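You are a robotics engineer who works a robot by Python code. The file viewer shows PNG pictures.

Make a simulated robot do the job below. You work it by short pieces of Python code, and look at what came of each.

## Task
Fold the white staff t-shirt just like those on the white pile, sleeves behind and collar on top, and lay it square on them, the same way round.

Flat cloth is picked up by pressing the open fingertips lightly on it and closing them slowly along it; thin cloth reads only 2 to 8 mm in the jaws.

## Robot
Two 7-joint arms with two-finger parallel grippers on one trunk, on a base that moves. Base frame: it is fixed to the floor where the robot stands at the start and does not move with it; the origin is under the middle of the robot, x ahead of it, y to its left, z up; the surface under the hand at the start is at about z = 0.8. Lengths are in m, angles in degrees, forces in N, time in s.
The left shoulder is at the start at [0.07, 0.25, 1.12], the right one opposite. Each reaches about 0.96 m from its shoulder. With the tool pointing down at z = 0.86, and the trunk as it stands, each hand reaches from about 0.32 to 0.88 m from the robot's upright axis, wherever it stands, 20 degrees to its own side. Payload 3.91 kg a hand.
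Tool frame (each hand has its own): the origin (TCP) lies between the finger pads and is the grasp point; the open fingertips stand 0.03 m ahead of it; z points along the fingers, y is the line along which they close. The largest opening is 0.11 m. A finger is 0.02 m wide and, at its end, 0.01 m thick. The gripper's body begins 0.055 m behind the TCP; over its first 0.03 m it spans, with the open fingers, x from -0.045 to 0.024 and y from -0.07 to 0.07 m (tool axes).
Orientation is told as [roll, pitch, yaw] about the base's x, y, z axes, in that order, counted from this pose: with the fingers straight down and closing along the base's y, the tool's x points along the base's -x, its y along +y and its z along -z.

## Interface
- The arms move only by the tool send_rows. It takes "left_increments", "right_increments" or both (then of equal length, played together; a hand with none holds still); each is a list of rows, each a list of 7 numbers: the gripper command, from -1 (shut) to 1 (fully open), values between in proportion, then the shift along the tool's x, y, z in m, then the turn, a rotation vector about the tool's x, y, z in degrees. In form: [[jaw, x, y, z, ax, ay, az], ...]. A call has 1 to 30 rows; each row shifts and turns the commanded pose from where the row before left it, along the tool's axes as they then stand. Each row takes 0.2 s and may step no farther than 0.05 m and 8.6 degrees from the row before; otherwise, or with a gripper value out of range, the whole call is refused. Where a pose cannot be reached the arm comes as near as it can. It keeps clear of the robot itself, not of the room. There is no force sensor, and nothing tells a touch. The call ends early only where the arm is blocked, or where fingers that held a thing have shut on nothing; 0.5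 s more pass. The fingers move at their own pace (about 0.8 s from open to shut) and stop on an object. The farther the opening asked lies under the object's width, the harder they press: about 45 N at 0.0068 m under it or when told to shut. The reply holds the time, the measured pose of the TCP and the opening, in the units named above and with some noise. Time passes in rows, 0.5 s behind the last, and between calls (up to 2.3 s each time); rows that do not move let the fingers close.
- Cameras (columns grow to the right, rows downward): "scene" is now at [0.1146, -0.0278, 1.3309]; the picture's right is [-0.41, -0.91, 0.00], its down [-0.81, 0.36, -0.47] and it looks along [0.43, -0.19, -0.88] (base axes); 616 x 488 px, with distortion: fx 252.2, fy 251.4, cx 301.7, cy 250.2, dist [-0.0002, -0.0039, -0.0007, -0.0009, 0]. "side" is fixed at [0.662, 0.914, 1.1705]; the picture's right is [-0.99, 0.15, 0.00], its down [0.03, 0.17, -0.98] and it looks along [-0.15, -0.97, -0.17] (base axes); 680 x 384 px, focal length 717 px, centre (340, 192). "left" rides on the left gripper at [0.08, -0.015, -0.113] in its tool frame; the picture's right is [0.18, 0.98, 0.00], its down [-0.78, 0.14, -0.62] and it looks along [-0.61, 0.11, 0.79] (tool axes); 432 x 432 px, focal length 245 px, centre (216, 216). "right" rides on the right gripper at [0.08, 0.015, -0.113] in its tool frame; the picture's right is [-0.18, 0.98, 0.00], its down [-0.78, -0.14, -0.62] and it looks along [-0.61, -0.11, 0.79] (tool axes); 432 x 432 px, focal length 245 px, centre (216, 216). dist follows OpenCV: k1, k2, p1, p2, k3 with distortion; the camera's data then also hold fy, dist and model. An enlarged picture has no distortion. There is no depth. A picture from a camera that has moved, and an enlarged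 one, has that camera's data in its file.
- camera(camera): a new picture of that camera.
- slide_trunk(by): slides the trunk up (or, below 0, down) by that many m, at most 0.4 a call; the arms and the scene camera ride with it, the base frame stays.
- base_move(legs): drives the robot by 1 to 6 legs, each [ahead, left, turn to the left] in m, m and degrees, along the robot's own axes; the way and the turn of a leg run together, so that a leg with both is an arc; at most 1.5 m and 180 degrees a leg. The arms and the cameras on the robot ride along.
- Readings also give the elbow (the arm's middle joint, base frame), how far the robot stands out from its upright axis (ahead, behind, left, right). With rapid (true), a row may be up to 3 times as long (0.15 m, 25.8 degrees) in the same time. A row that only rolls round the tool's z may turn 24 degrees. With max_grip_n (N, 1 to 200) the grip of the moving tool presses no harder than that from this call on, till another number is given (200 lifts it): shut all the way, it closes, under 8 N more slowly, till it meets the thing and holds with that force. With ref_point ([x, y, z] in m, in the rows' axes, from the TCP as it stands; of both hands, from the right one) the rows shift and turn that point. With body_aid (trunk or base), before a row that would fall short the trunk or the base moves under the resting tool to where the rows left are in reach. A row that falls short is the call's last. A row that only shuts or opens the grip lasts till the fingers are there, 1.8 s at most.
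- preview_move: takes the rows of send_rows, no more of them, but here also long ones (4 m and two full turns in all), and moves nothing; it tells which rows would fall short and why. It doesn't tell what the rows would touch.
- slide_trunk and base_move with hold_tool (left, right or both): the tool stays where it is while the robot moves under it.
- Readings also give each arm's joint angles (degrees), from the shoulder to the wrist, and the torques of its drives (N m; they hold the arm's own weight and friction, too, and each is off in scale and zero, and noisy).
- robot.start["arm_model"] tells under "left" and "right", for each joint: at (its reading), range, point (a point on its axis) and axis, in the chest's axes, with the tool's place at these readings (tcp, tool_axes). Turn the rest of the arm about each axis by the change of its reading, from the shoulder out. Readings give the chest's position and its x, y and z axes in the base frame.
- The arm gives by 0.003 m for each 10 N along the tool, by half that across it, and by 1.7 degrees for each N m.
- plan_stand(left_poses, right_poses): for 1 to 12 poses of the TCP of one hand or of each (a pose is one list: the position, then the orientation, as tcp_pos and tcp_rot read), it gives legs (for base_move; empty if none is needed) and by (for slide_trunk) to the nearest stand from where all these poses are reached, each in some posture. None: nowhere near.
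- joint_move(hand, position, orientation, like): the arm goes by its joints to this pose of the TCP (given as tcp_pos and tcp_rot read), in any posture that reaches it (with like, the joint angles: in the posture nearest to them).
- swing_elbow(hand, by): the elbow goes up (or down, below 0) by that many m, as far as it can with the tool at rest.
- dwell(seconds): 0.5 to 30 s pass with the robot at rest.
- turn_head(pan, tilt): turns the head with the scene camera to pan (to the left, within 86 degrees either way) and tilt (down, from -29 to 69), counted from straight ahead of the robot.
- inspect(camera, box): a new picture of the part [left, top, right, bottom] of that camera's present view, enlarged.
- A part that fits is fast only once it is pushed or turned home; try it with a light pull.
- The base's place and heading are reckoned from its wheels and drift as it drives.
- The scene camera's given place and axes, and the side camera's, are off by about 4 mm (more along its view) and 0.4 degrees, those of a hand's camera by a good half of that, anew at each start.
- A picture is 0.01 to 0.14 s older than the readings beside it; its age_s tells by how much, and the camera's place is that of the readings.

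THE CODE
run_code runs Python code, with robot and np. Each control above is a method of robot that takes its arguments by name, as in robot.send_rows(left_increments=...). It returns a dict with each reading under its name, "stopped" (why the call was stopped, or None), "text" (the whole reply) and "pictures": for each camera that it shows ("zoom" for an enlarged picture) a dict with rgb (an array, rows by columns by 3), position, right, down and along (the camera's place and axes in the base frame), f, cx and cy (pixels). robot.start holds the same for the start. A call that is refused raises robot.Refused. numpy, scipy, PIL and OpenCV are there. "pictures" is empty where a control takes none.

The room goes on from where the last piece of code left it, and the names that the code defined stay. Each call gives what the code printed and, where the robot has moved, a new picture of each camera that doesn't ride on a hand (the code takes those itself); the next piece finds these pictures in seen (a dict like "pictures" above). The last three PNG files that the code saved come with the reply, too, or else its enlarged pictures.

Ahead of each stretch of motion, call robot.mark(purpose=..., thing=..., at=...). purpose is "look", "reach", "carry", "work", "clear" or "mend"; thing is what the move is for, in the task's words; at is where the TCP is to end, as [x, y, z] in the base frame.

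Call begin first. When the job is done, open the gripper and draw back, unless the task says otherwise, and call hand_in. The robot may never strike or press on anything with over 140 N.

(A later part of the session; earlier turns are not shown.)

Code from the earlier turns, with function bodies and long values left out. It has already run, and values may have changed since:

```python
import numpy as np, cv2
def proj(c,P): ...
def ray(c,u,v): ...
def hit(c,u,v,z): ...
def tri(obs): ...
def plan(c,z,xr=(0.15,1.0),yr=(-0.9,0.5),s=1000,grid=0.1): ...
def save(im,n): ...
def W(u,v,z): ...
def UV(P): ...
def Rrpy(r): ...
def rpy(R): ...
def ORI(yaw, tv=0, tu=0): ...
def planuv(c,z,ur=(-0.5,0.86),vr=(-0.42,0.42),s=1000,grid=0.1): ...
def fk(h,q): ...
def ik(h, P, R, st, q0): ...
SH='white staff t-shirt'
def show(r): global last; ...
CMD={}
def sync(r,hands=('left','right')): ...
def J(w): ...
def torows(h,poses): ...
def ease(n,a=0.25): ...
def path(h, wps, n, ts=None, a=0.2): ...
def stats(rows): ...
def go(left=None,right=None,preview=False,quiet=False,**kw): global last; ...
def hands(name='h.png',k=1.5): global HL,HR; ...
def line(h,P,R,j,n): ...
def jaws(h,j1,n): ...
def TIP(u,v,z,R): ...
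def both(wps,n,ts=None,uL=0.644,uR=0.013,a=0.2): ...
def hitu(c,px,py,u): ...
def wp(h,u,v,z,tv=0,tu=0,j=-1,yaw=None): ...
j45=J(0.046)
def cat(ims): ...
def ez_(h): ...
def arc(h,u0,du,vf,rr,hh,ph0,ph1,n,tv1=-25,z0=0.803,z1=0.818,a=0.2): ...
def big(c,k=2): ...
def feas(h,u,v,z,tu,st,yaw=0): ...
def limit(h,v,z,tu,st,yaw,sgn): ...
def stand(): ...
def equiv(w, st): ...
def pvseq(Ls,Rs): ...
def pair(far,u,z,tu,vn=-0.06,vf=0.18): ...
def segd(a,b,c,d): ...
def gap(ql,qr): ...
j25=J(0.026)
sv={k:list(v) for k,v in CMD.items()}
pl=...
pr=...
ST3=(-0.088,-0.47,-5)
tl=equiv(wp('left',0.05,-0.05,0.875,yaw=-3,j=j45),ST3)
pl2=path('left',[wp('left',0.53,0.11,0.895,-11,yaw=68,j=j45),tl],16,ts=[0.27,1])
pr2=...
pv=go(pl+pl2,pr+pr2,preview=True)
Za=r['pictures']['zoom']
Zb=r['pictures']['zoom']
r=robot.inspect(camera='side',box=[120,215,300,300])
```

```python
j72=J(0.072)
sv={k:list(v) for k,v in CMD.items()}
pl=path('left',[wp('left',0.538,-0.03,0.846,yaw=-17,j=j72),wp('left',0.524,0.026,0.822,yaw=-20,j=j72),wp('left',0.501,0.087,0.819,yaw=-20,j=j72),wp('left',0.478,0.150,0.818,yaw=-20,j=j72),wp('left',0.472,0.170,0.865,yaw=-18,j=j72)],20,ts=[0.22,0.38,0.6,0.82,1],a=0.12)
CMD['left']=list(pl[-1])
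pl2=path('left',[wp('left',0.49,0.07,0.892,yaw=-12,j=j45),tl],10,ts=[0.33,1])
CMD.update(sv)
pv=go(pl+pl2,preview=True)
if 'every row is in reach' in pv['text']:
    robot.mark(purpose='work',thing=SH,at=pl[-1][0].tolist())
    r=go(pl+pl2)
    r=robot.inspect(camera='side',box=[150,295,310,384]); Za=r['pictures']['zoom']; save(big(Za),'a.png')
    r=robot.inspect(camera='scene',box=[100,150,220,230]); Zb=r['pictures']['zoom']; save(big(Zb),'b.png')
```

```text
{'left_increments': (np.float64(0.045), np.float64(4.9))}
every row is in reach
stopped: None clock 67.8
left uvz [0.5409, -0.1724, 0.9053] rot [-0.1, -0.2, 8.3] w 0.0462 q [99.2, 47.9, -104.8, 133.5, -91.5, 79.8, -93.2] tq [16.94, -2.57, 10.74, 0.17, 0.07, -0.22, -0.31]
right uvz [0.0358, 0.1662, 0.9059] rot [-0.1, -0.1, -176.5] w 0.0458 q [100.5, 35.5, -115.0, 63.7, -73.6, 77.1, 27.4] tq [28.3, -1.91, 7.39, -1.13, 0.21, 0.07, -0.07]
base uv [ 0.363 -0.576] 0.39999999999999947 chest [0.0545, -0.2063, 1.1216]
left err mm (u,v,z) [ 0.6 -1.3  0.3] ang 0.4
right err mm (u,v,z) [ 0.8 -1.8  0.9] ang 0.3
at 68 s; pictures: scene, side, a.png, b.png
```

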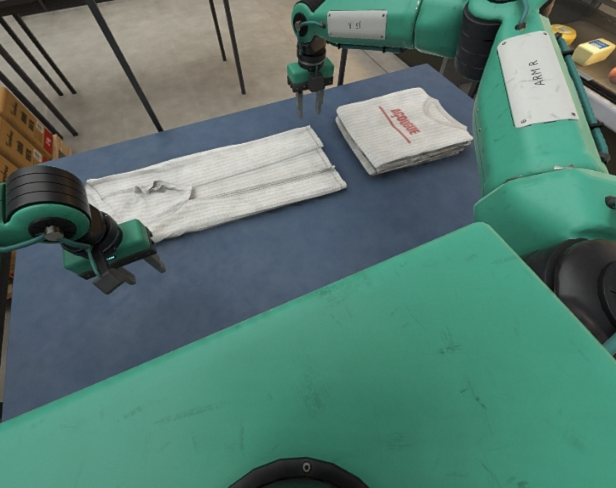

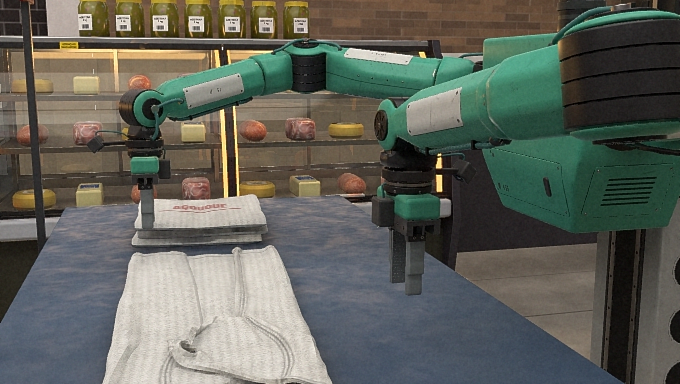

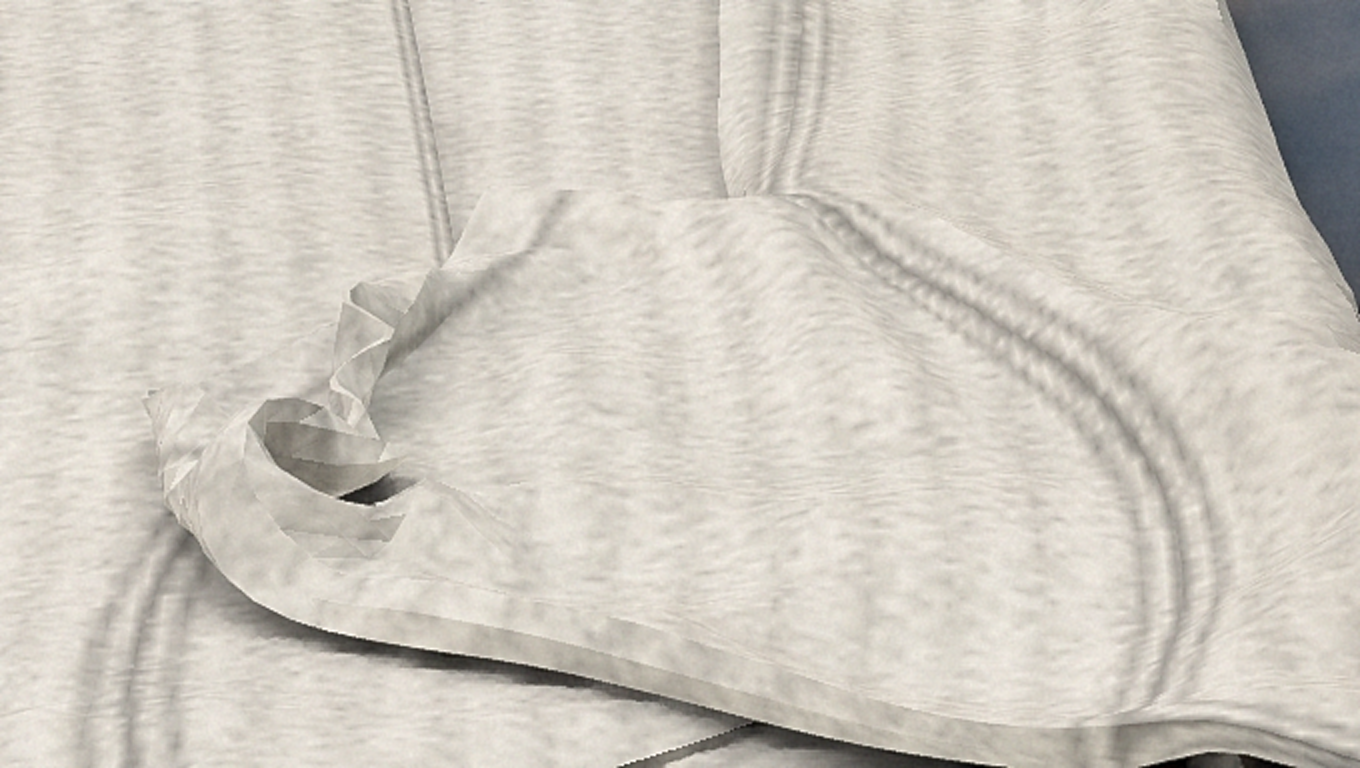

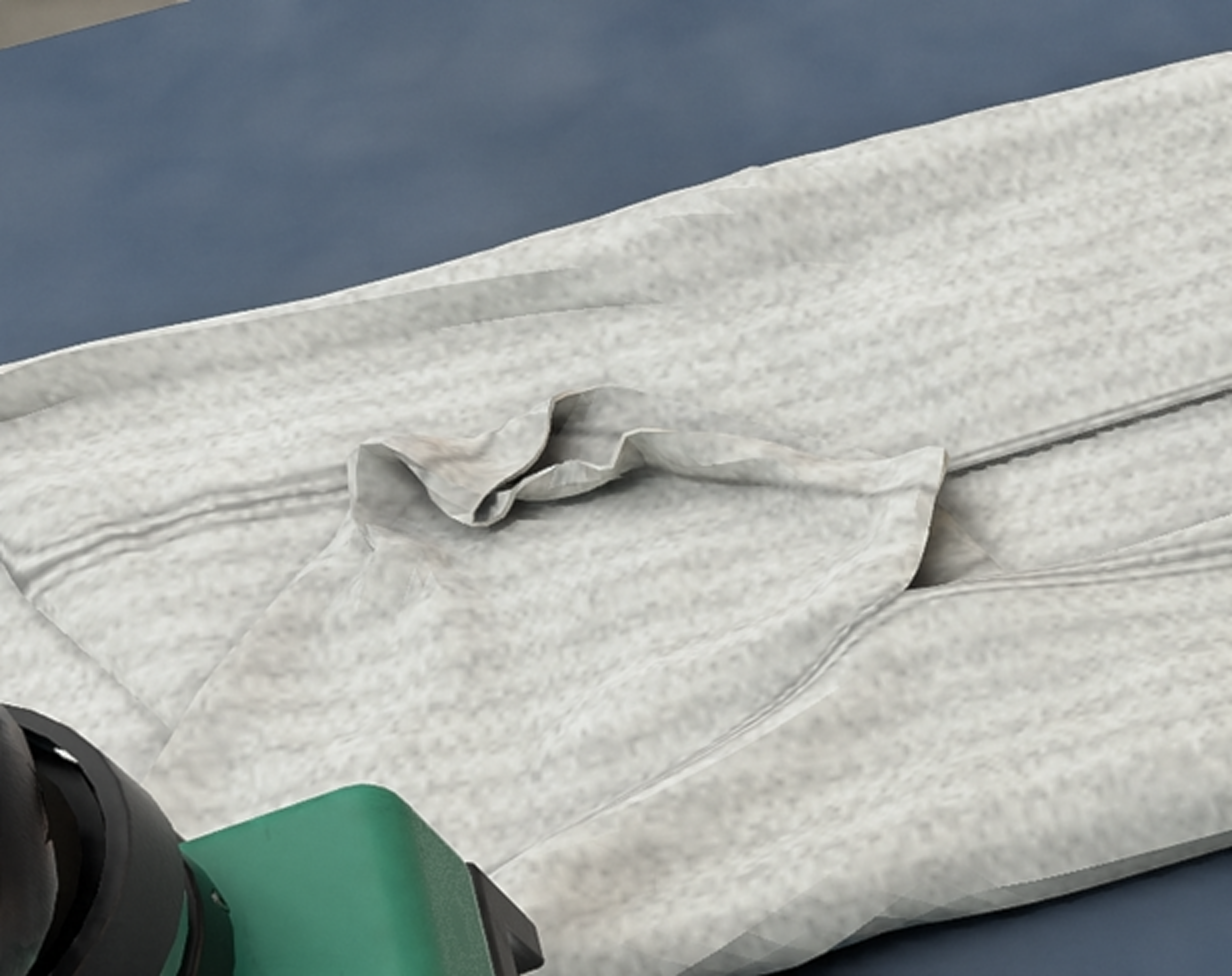

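```python
def leg_to(st):
    c=stand(); hm=np.radians((c[2]+st[2])/2); du,dv=st[0]-c[0],st[1]-c[1]
    return [float(du*np.sin(hm)+dv*np.cos(hm)),float(du*np.cos(hm)-dv*np.sin(hm)),float(st[2]-c[2])]
def basego(st,**kw):
    c0=stand(); lg=leg_to(st); print('leg',np.round(lg,3))
    r=robot.base_move(legs=[lg],**kw); show(r); sync(r); print(r['text'][:200]); return r
robot.mark(purpose='reach',thing=SH,at=W(0.045,-0.055,0.83).tolist())
r=basego(ST3,hold_tool='right')
hands()
S=robot.camera(camera='scene')['pictures']['scene']; save(planuv(S,0.808),'a.png')
```

```text
leg [ 0.124 -0.447 -5.4  ]
stopped: None clock 77.5
left uvz [0.048, -0.0539, 0.9049] rot [-0.2, 0.0, 2.8] w 0.0462 q [99.3, 47.8, -104.6, 133.3, -91.0, 80.0, -93.1] tq [17.63, -2.25, 10.51, 0.0, -0.13, -0.18, -0.26]
right uvz [0.0318, 0.1644, 0.9061] rot [-0.1, 0.1, -177.3] w 0.0458 q [98.2, -12.2, -108.3, 56.5, -72.1, 77.8, 63.6] tq [28.05, 2.17, 7.45, -1.38, 0.21, 0.16, -0.14]
base uv [-0.088 -0.472] -5.5 chest [0.2055, -0.6441, 1.1197]
clock: 77.5
left_tcp_pos: [0.6062, -0.4671, 0.9049]
left_tcp_rot: [-0.2, 0.0, 2.8]
left_grip_width: 0.0462
left_joint angles: [99.3, 47.8, -104.6, 133.3, -91.0, 80.0, -93.1]
left_joint torques: [17.63
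at 77 s; pictures: scene, side, h.png, a.png
```

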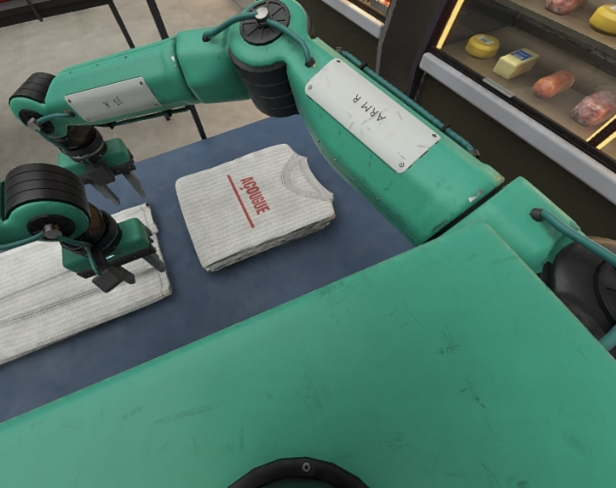

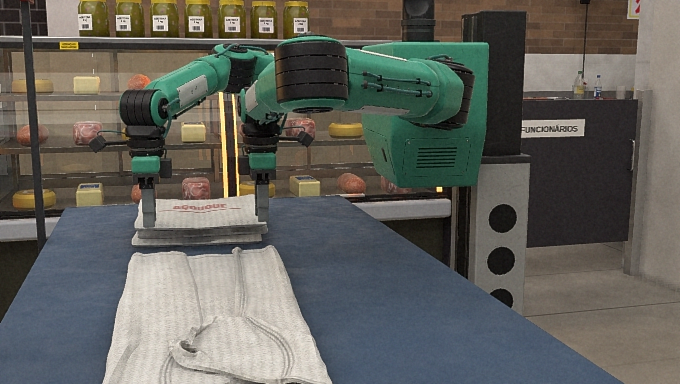

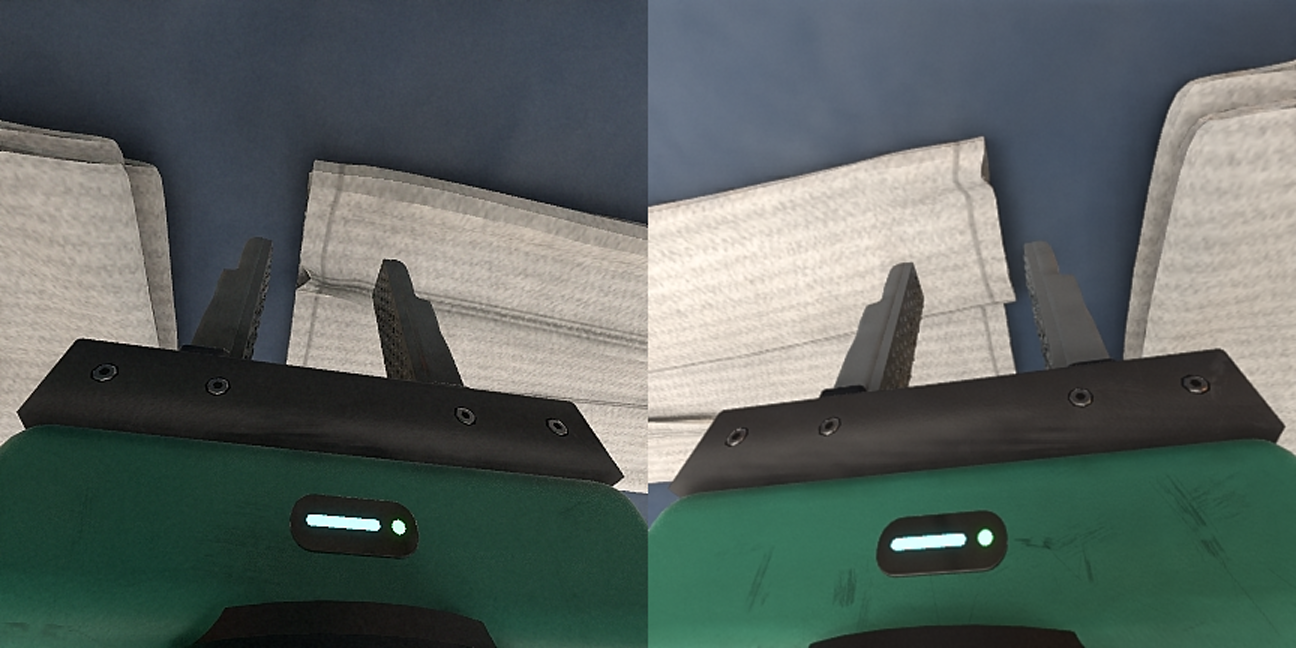

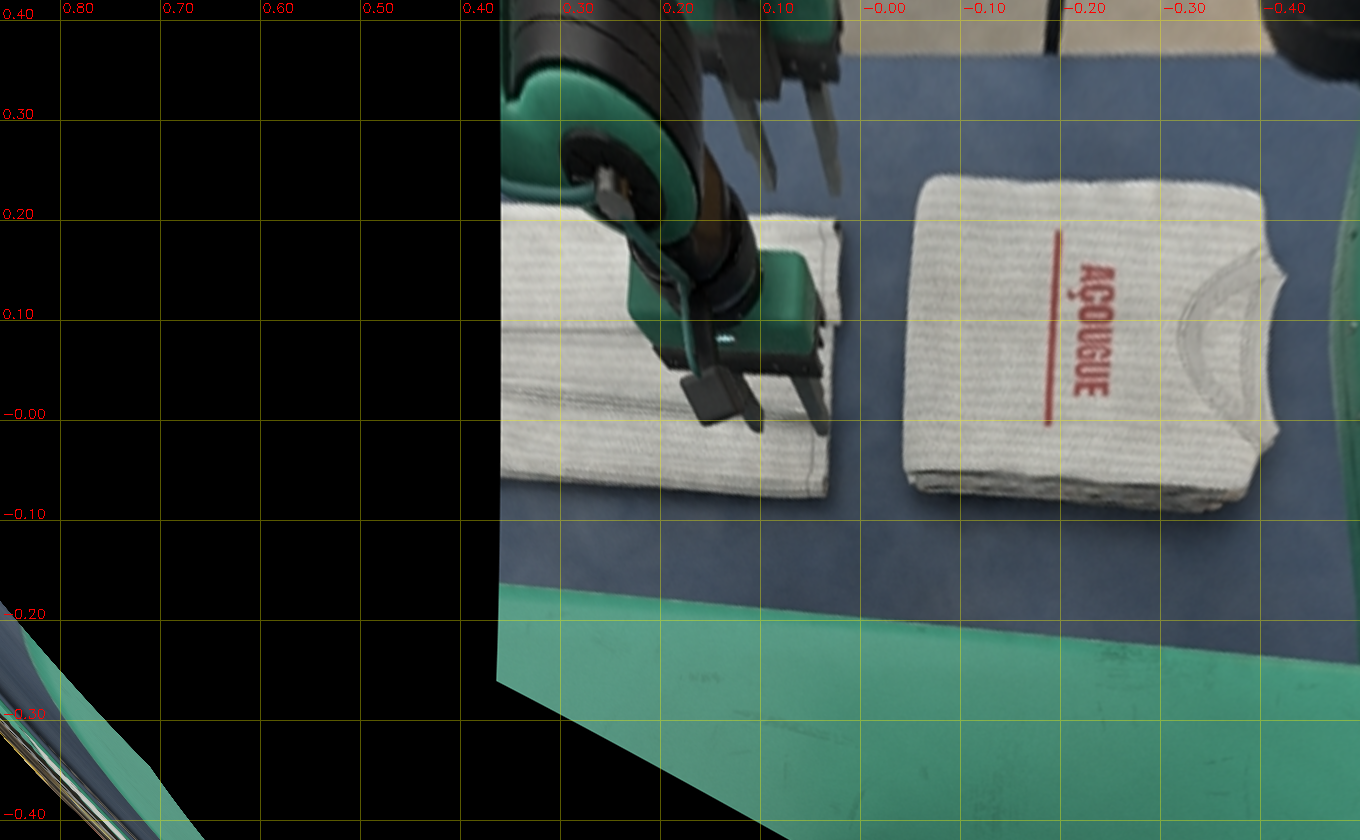

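```python
save(cat([planuv(HL,0.809,ur=(-0.08,0.14),vr=(-0.14,0.10),s=3000,grid=0.02),planuv(HR,0.809,ur=(-0.08,0.14),vr=(0.02,0.26),s=3000,grid=0.02)]),'b.png')
r=robot.inspect(camera='scene',box=[155,125,355,290]); Zp4=r['pictures']['zoom']
save(planuv(Zp4,0.85,ur=(-0.44,0.02),vr=(-0.14,0.26),s=2500,grid=0.05),'a.png')
```

```text
at 77 s; pictures: b.png, a.png
```

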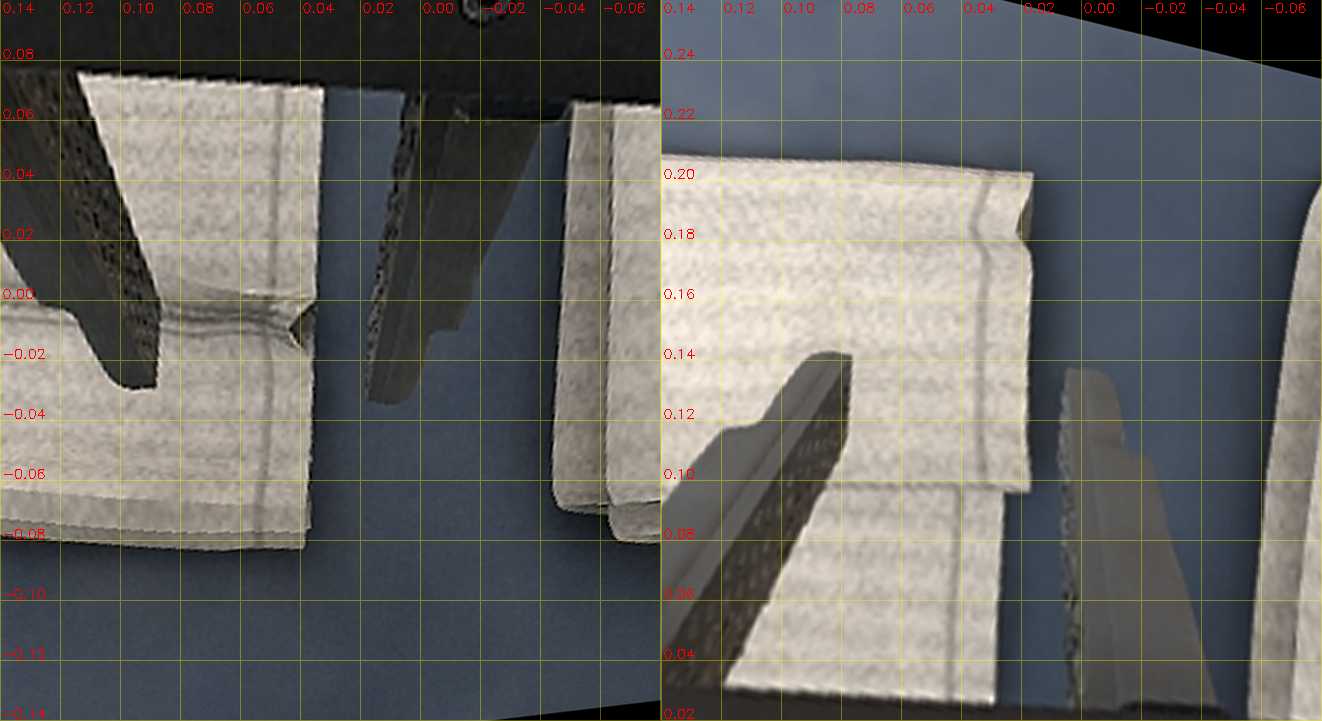

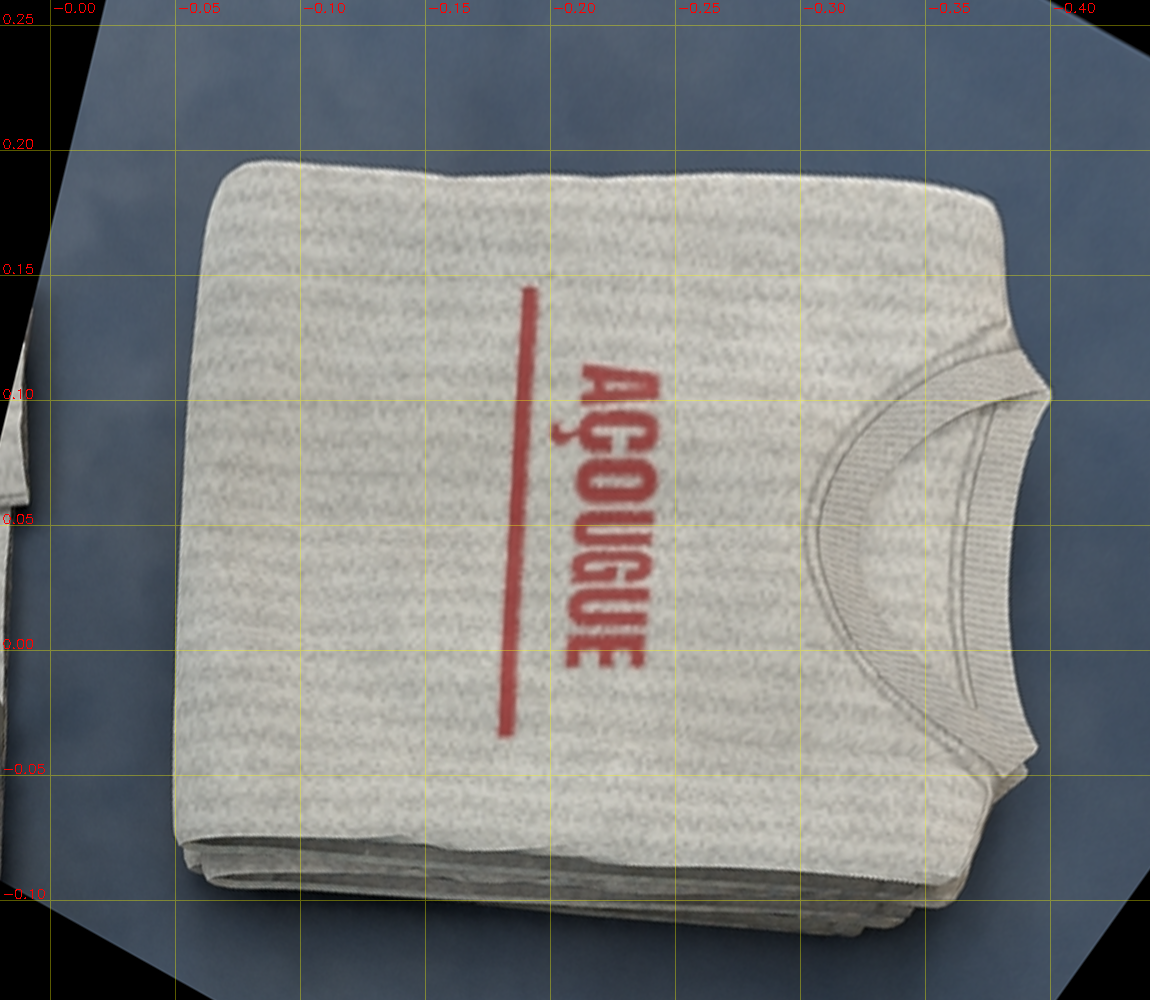

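```python
def LW(u,v,z,tu=0,j=-1,tv=0,yaw=-3): return wp('left',u,v,z,tv=tv,tu=tu,j=j,yaw=yaw)
def RW(u,v,z,tu=0,j=-1,tv=0,yaw=-183): return wp('right',u,v,z,tv=tv,tu=tu,j=j,yaw=yaw)
pl=path('left',[LW(0.054,-0.057,0.83,2,j45),LW(0.054,-0.057,0.801,2,j45)],6); pr=path('right',[RW(0.036,0.181,0.83,2,j45),RW(0.036,0.183,0.803,2,j45)],6)
# check the whole coming stroke too
pv=pvseq(pl+[LW(-0.02,-0.06,1.0,8),LW(-0.15,-0.067,1.12,10),LW(-0.3,-0.073,1.0,10),LW(-0.345,-0.075,0.865,10)],pr+[RW(-0.036,0.18,1.0,8),RW(-0.165,0.173,1.12,10),RW(-0.315,0.167,1.0,10),RW(-0.36,0.165,0.865,10)]); print(pv)
if 'every row is in reach' in pv:
    r=go(pl,pr); hands()
```

```text
every row is in reach
stopped: None clock 79.1
left uvz [0.0529, -0.0572, 0.832] rot [2.0, -0.2, 3.1] w 0.0462 q [91.5, 46.1, -109.8, 131.7, -102.3, 77.5, -90.6] tq [16.51, -1.76, 8.86, 1.87, 0.0, -0.18, -0.27]
right uvz [0.0342, 0.1835, 0.834] rot [-2.2, -0.2, -177.0] w 0.0458 q [90.6, -14.5, -110.4, 48.8, -74.4, 73.1, 58.6] tq [25.49, 0.47, 5.3, -0.1, 0.16, 0.3, -0.23]
base uv [-0.088 -0.472] -5.5 chest [0.2051, -0.6444, 1.1199]
left err mm (u,v,z) [-0.1 -0.2  1. ] ang 0.3
right err mm (u,v,z) [-0.8  0.5  1. ] ang 0.3
at 79 s; pictures: scene, side, h.png
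```

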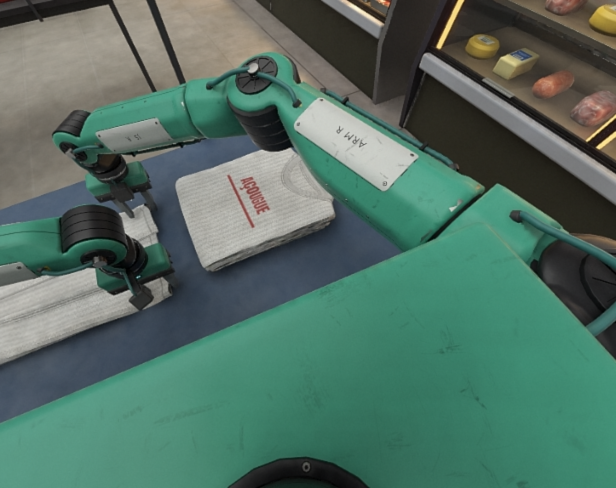

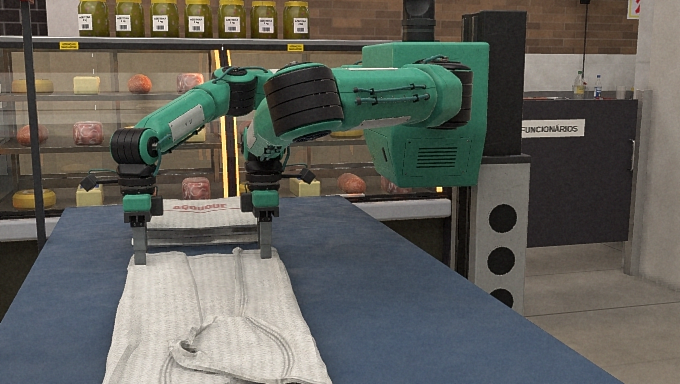

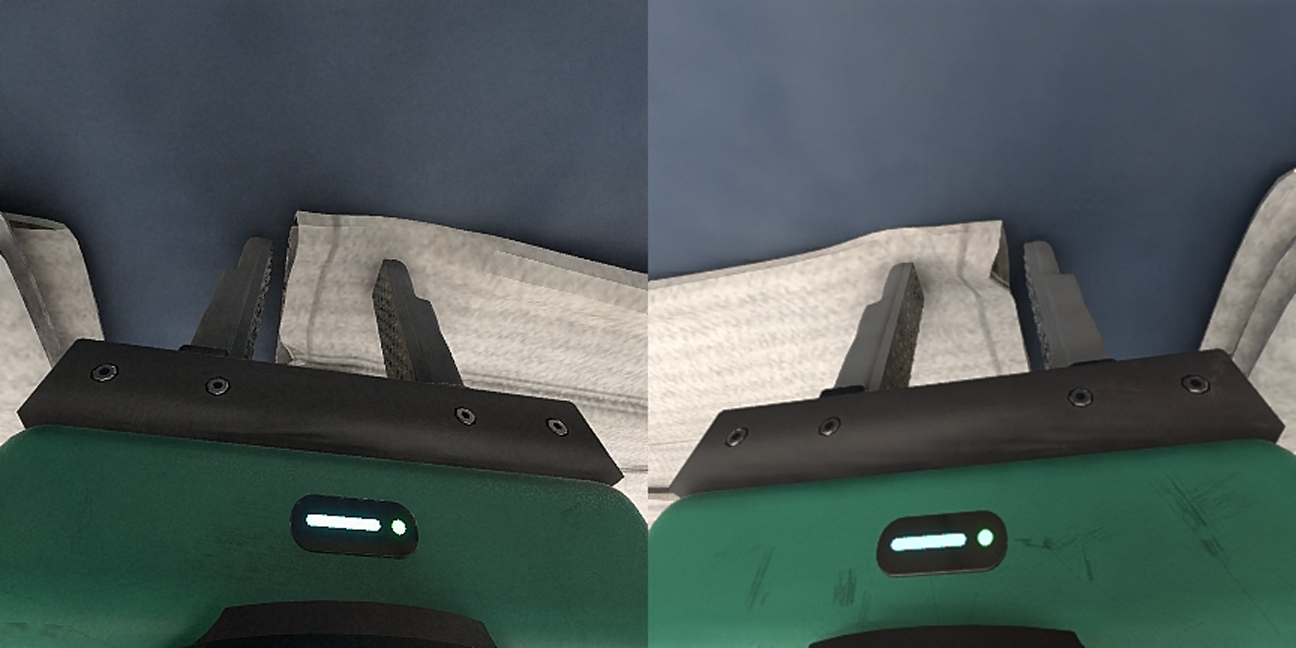

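```python
r=go([LW(0.055,-0.057,0.7985,2,j45)],[RW(0.037,0.183,0.8005,2,j45)],quiet=True)
if ez_('left')>0.0016 and ez_('right')>0.0016:
    r=go(jaws('left',-1,9),jaws('right',-1,9))
hands()
```

```text
left err mm (u,v,z) [-1.1 -0.2  2.8] ang 0.4
right err mm (u,v,z) [-1.5  0.6  3.1] ang 0.4
stopped: None clock 87.8
left uvz [0.0536, -0.0566, 0.8322] rot [2.4, -0.1, 3.5] w 0.0038 q [92.0, 46.0, -110.3, 131.3, -101.9, 77.5, -90.5] tq [14.26, -2.09, 8.07, 1.83, 0.26, -0.52, -0.33]
right uvz [0.0369, 0.1829, 0.8349] rot [-2.1, -0.3, -177.0] w 0.0049 q [90.4, -15.1, -110.4, 47.8, -74.3, 73.5, 58.4] tq [22.91, 1.01, 3.6, -0.11, -0.28, 0.23, -0.06]
base uv [-0.088 -0.472] -5.5 chest [0.2041, -0.6444, 1.1197]
left err mm (u,v,z) [-0.3  0.4  3.7] ang 0.5
right err mm (u,v,z) [ 0.9 -0.1  4.4] ang 0.3
at 88 s; pictures: scene, side, h.png
```

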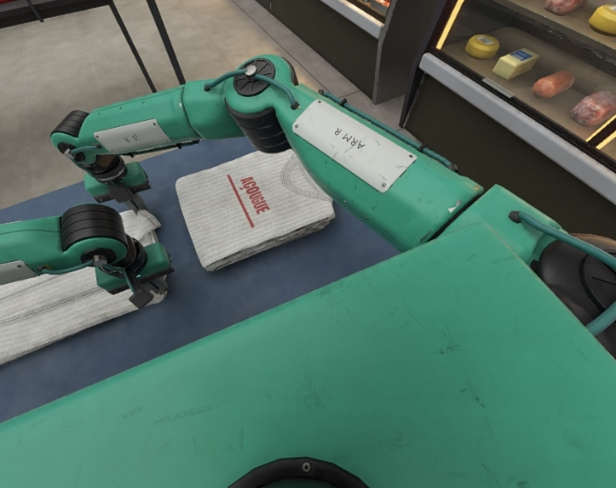

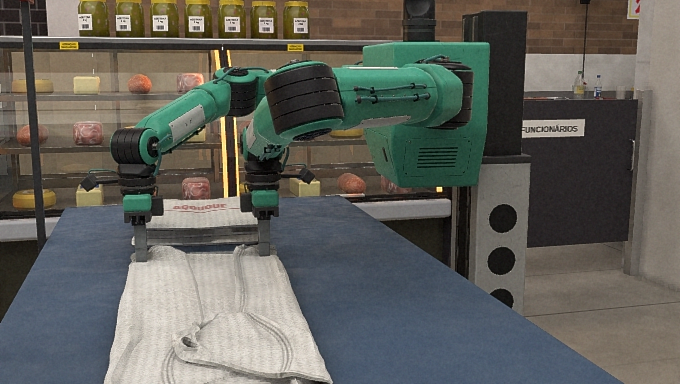

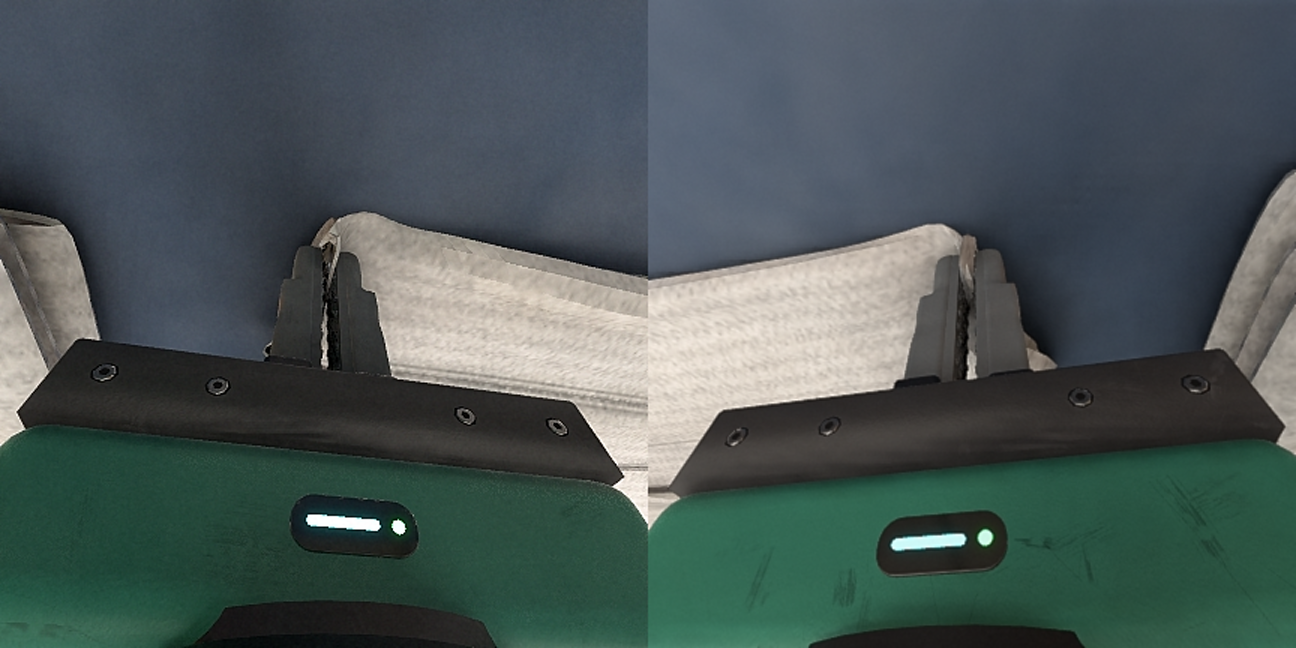

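```python
def pairpath(wps,n,ts=None,dR=(-0.017,0.24),a=0.2,j=-1):
    pl=path('left',[LW(u,v,z,tu,j) for u,v,z,tu in wps],n,ts,a); pr=path('right',[RW(u+dR[0],v+dR[1],z+0.002,tu,j) for u,v,z,tu in wps],n,ts,a); return pl,pr
pl,pr=pairpath([(0.045,-0.058,0.87,5),(-0.03,-0.061,1.02,12),(-0.12,-0.065,1.095,15),(-0.19,-0.067,1.085,15)],20,dR=(-0.017,0.241))
pv=go(pl,pr,preview=True)
if 'every row is in reach' in pv['text']:
    robot.mark(purpose='carry',thing=SH,at=W(-0.33,-0.072,0.89).tolist())
    r=go(pl,pr); hands()
    r=robot.inspect(camera='side',box=[60,40,400,384]); save(big(r['pictures']['zoom']),'a.png')
```

```text
{'left_increments': (np.float64(0.028), np.float64(1.1)), 'right_increments': (np.float64(0.028), np.float64(1.1))}
every row is in reach
stopped: None clock 93.0
left uvz [-0.1992, -0.0661, 1.1133] rot [14.8, 0.7, 3.4] w 0.0038 q [120.8, 2.6, -93.6, 97.3, -57.9, 99.2, -85.2] tq [19.28, 2.0, 11.78, -3.93, 0.25, 0.19, -0.24]
right uvz [-0.218, 0.1741, 1.1149] rot [-15.2, -0.8, -176.9] w 0.0046 q [110.4, 24.3, -95.3, 76.5, -62.6, 86.1, 50.5] tq [27.6, -0.62, 9.32, -1.28, 0.18, -0.16, -0.21]
base uv [-0.088 -0.472] -5.5 chest [0.2062, -0.6468, 1.1195]
left err mm (u,v,z) [-1.5  0.9 -0.7] ang 0.2
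right err mm (u,v,z) [-3.2  0.1 -1.1] ang 0.3
at 94 s; pictures: scene, side, h.png, a.png
```

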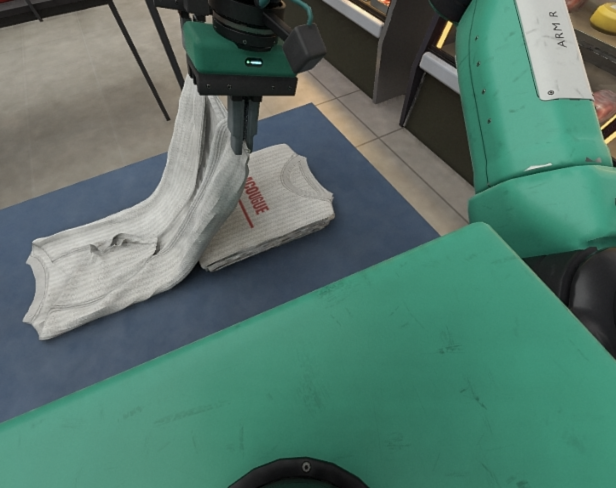

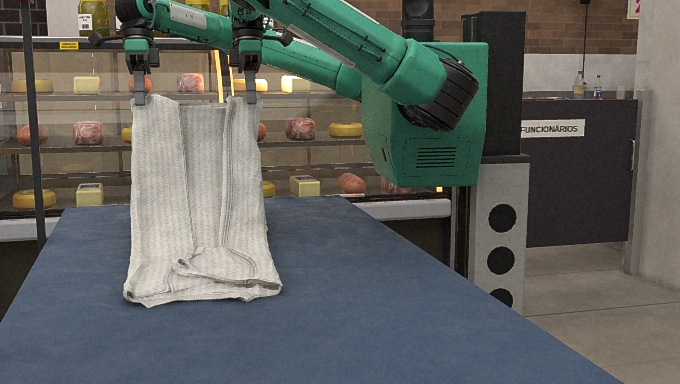

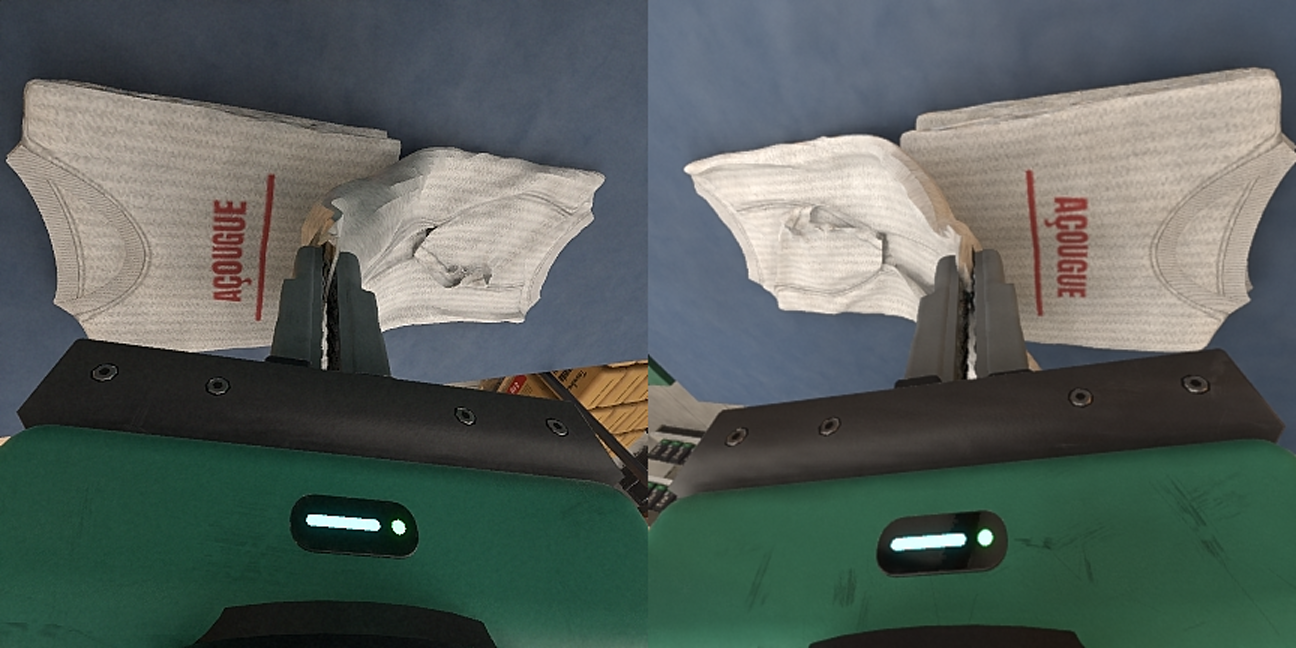

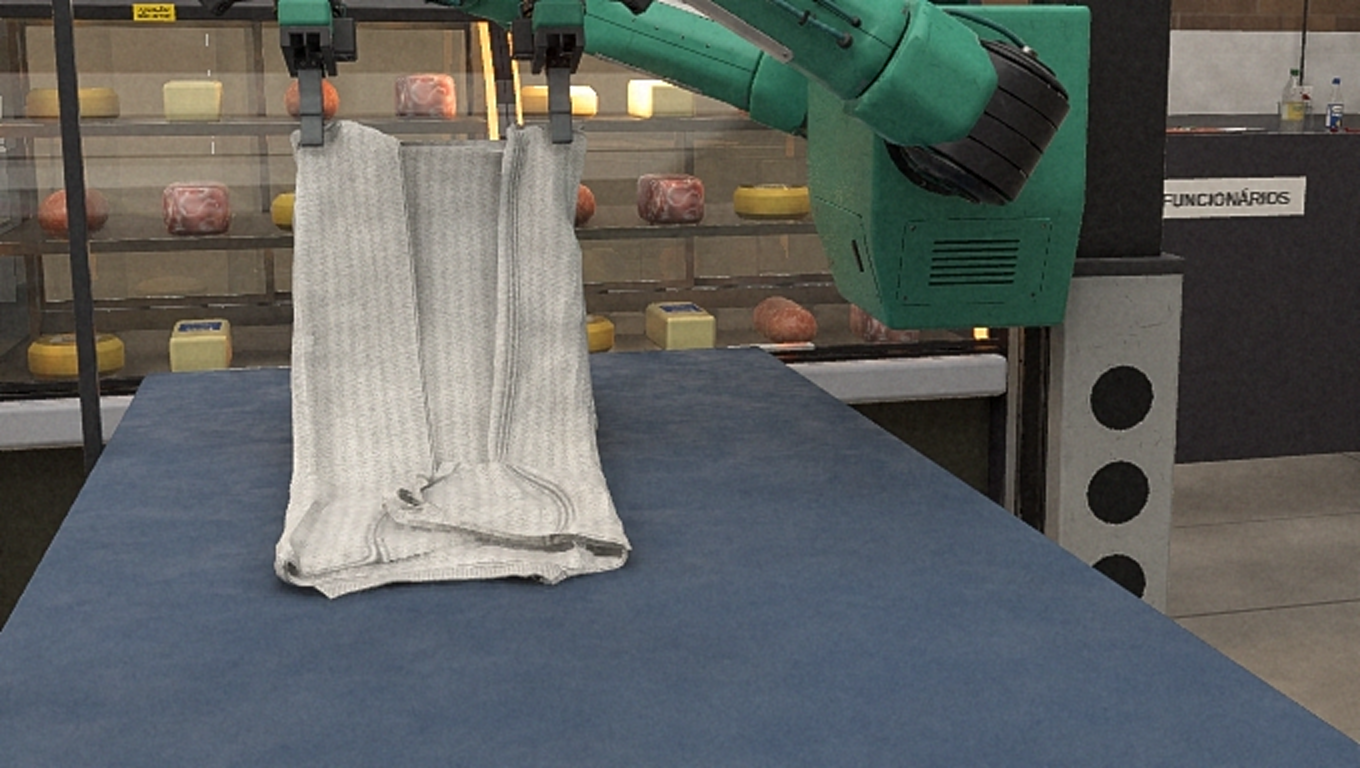

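```python
S=robot.camera(camera='scene')['pictures']['scene']; save(planuv(S,0.808,ur=(-0.5,0.45),vr=(-0.2,0.32)),'b.png')
pl,pr=pairpath([(-0.262,-0.070,1.02,16),(-0.308,-0.072,0.935,17),(-0.324,-0.072,0.872,18)],14,dR=(-0.016,0.241))
pv=go(pl,pr,preview=True)
if 'every row is in reach' in pv['text']:
    robot.mark(purpose='carry',thing=SH,at=pl[-1][0].tolist())
    r=go(pl,pr); hands()
    S=robot.camera(camera='scene')['pictures']['scene']; save(np.vstack([planuv(S,0.808,ur=(-0.5,0.45),vr=(-0.2,0.32),s=1200),planuv(S,0.858,ur=(-0.5,0.45),vr=(-0.2,0.32),s=1200)]),'a.png')
```

```text
{'left_increments': (np.float64(0.022), np.float64(0.3)), 'right_increments': (np.float64(0.022), np.float64(0.3))}
every row is in reach
stopped: None clock 97.6
left uvz [-0.335, -0.0716, 0.9001] rot [18.1, 0.9, 3.4] w 0.0038 q [104.0, -21.6, -108.6, 76.7, -68.5, 88.4, -85.1] tq [20.13, 2.48, 11.37, -1.71, 0.33, 0.04, -0.29]
right uvz [-0.3519, 0.168, 0.9013] rot [-17.9, -0.9, -176.5] w 0.0046 q [94.9, 40.5, -102.4, 84.2, -70.6, 70.6, 36.8] tq [26.36, -1.02, 9.88, 0.31, 0.29, -0.16, -0.15]
base uv [-0.088 -0.472] -5.5 chest [0.2056, -0.6479, 1.1176]
left err mm (u,v,z) [-1.8  0.4 -0.4] ang 0.1
right err mm (u,v,z) [-2.6 -1.  -1.2] ang 0.2
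at 98 s; pictures: scene, side, b.png, h.png, a.png
```

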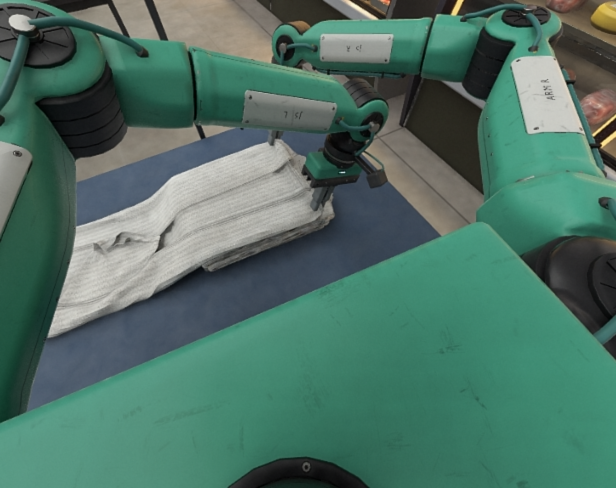

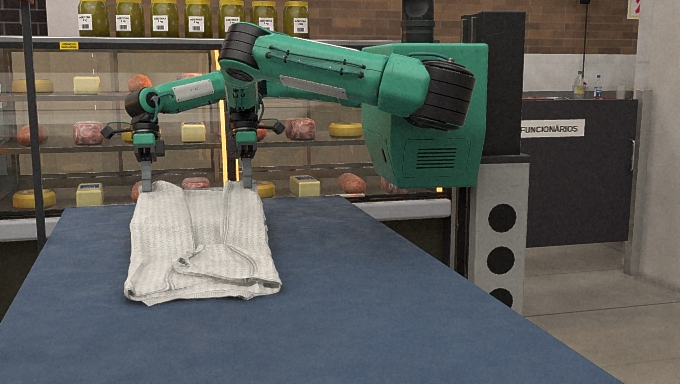

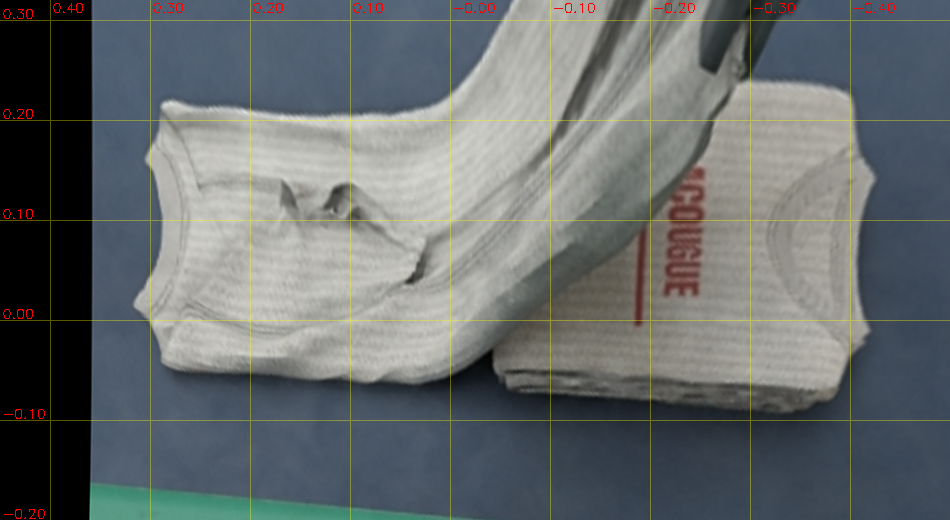

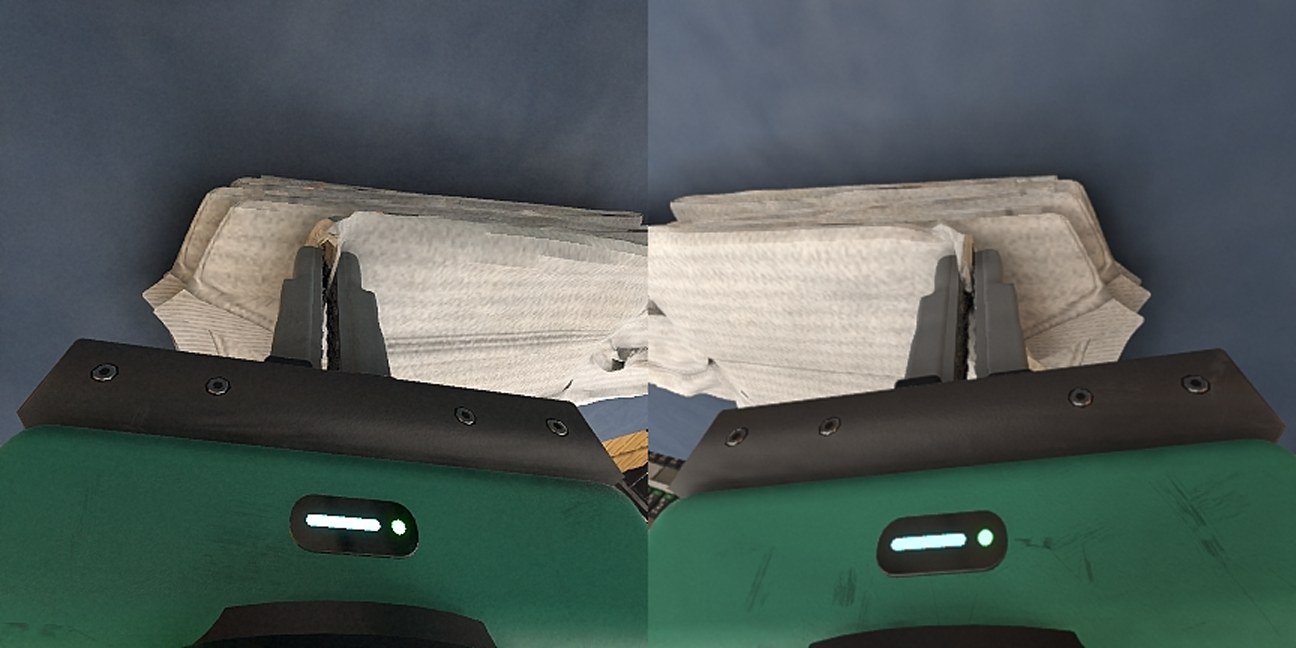

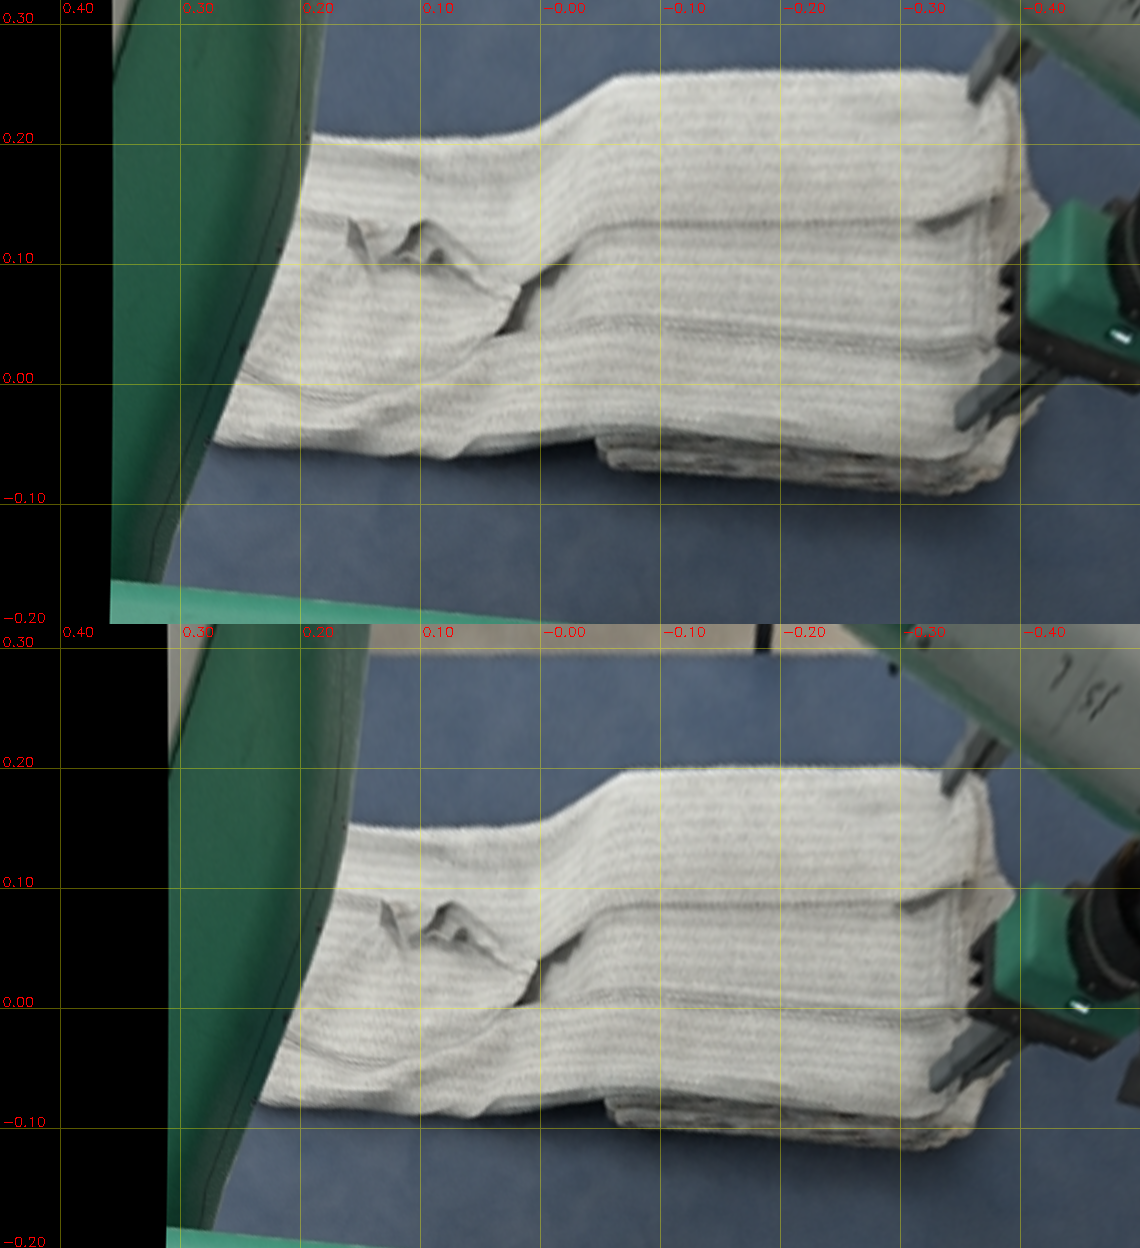

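```python
seq=[(-0.327,0.867,17,-1),(-0.329,0.865,16,j25),(-0.333,0.867,14,j25),(-0.341,0.868,11,j25),(-0.353,0.869,7,j25),(-0.366,0.873,3,j25),(-0.372,0.888,0,j25)]
pl=[LW(u,-0.072,z,tu,j) for u,z,tu,j in seq]; pr=[RW(u-0.016,0.169,z+0.002,tu,j) for u,z,tu,j in seq]
sv={k:list(v) for k,v in CMD.items()}
CMD['left']=list(pl[-1]); CMD['right']=list(pr[-1])
j40=J(0.042)
pl2=path('left',[LW(-0.345,-0.07,0.925,0,j25),LW(-0.15,-0.05,0.93,0,j40),LW(0.042,-0.028,0.895,-2,j40)],15,ts=[0.14,0.57,1])
pr2=path('right',[RW(-0.36,0.17,0.925,0,j25),RW(-0.16,0.18,0.93,0,j40),RW(0.040,0.188,0.895,-2,j40)],15,ts=[0.14,0.57,1])
CMD.update(sv)
pv=go(pl+pl2,pr+pr2,preview=True)
if 'every row is in reach' in pv['text']:
    robot.mark(purpose='clear',thing=SH,at=pl[-1][0].tolist())
    r=go(pl,pr,quiet=True); print(r['left_grip_width'],r['right_grip_width'])
    robot.mark(purpose='reach',thing=SH,at=W(0.268,-0.028,0.83).tolist())
    r=go(pl2,pr2)
    r=robot.inspect(camera='scene',box=[145,115,355,290]); Zp5=r['pictures']['zoom']; save(big(Zp5),'b.png')
    save(planuv(Zp5,0.86,ur=(-0.44,0.02),vr=(-0.14,0.26),s=2500,grid=0.05),'a.png')
```

```text
{'left_increments': (np.float64(0.041), np.float64(4.0)), 'right_increments': (np.float64(0.042), np.float64(4.0))}
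every row is in reach
left err mm (u,v,z) [-1.4 -0.2 -0.8] ang 0.3
right err mm (u,v,z) [-2.4 -0.2 -0.6] ang 0.1
0.0259 0.0255
stopped: None clock 103.8
left uvz [0.0423, -0.0276, 0.9248] rot [-1.9, -0.2, 3.1] w 0.0409 q [110.4, 45.6, -113.5, 129.4, -84.5, 72.6, -97.6] tq [17.84, -3.75, 11.02, -0.44, -0.11, -0.29, -0.39]
right uvz [0.0393, 0.189, 0.9239] rot [1.8, 0.1, -176.7] w 0.0406 q [96.2, -16.3, -103.7, 45.9, -76.1, 84.5, 58.2] tq [27.72, 2.35, 6.65, -0.28, 0.17, 0.18, -0.16]
base uv [-0.088 -0.472] -5.5 chest [0.2057, -0.6443, 1.1195]
left err mm (u,v,z) [-0.7  0.4 -0.2] ang 0.2
right err mm (u,v,z) [-1.7  1.  -1.1] ang 0.2
at 104 s; pictures: scene, side, b.png, a.png
```

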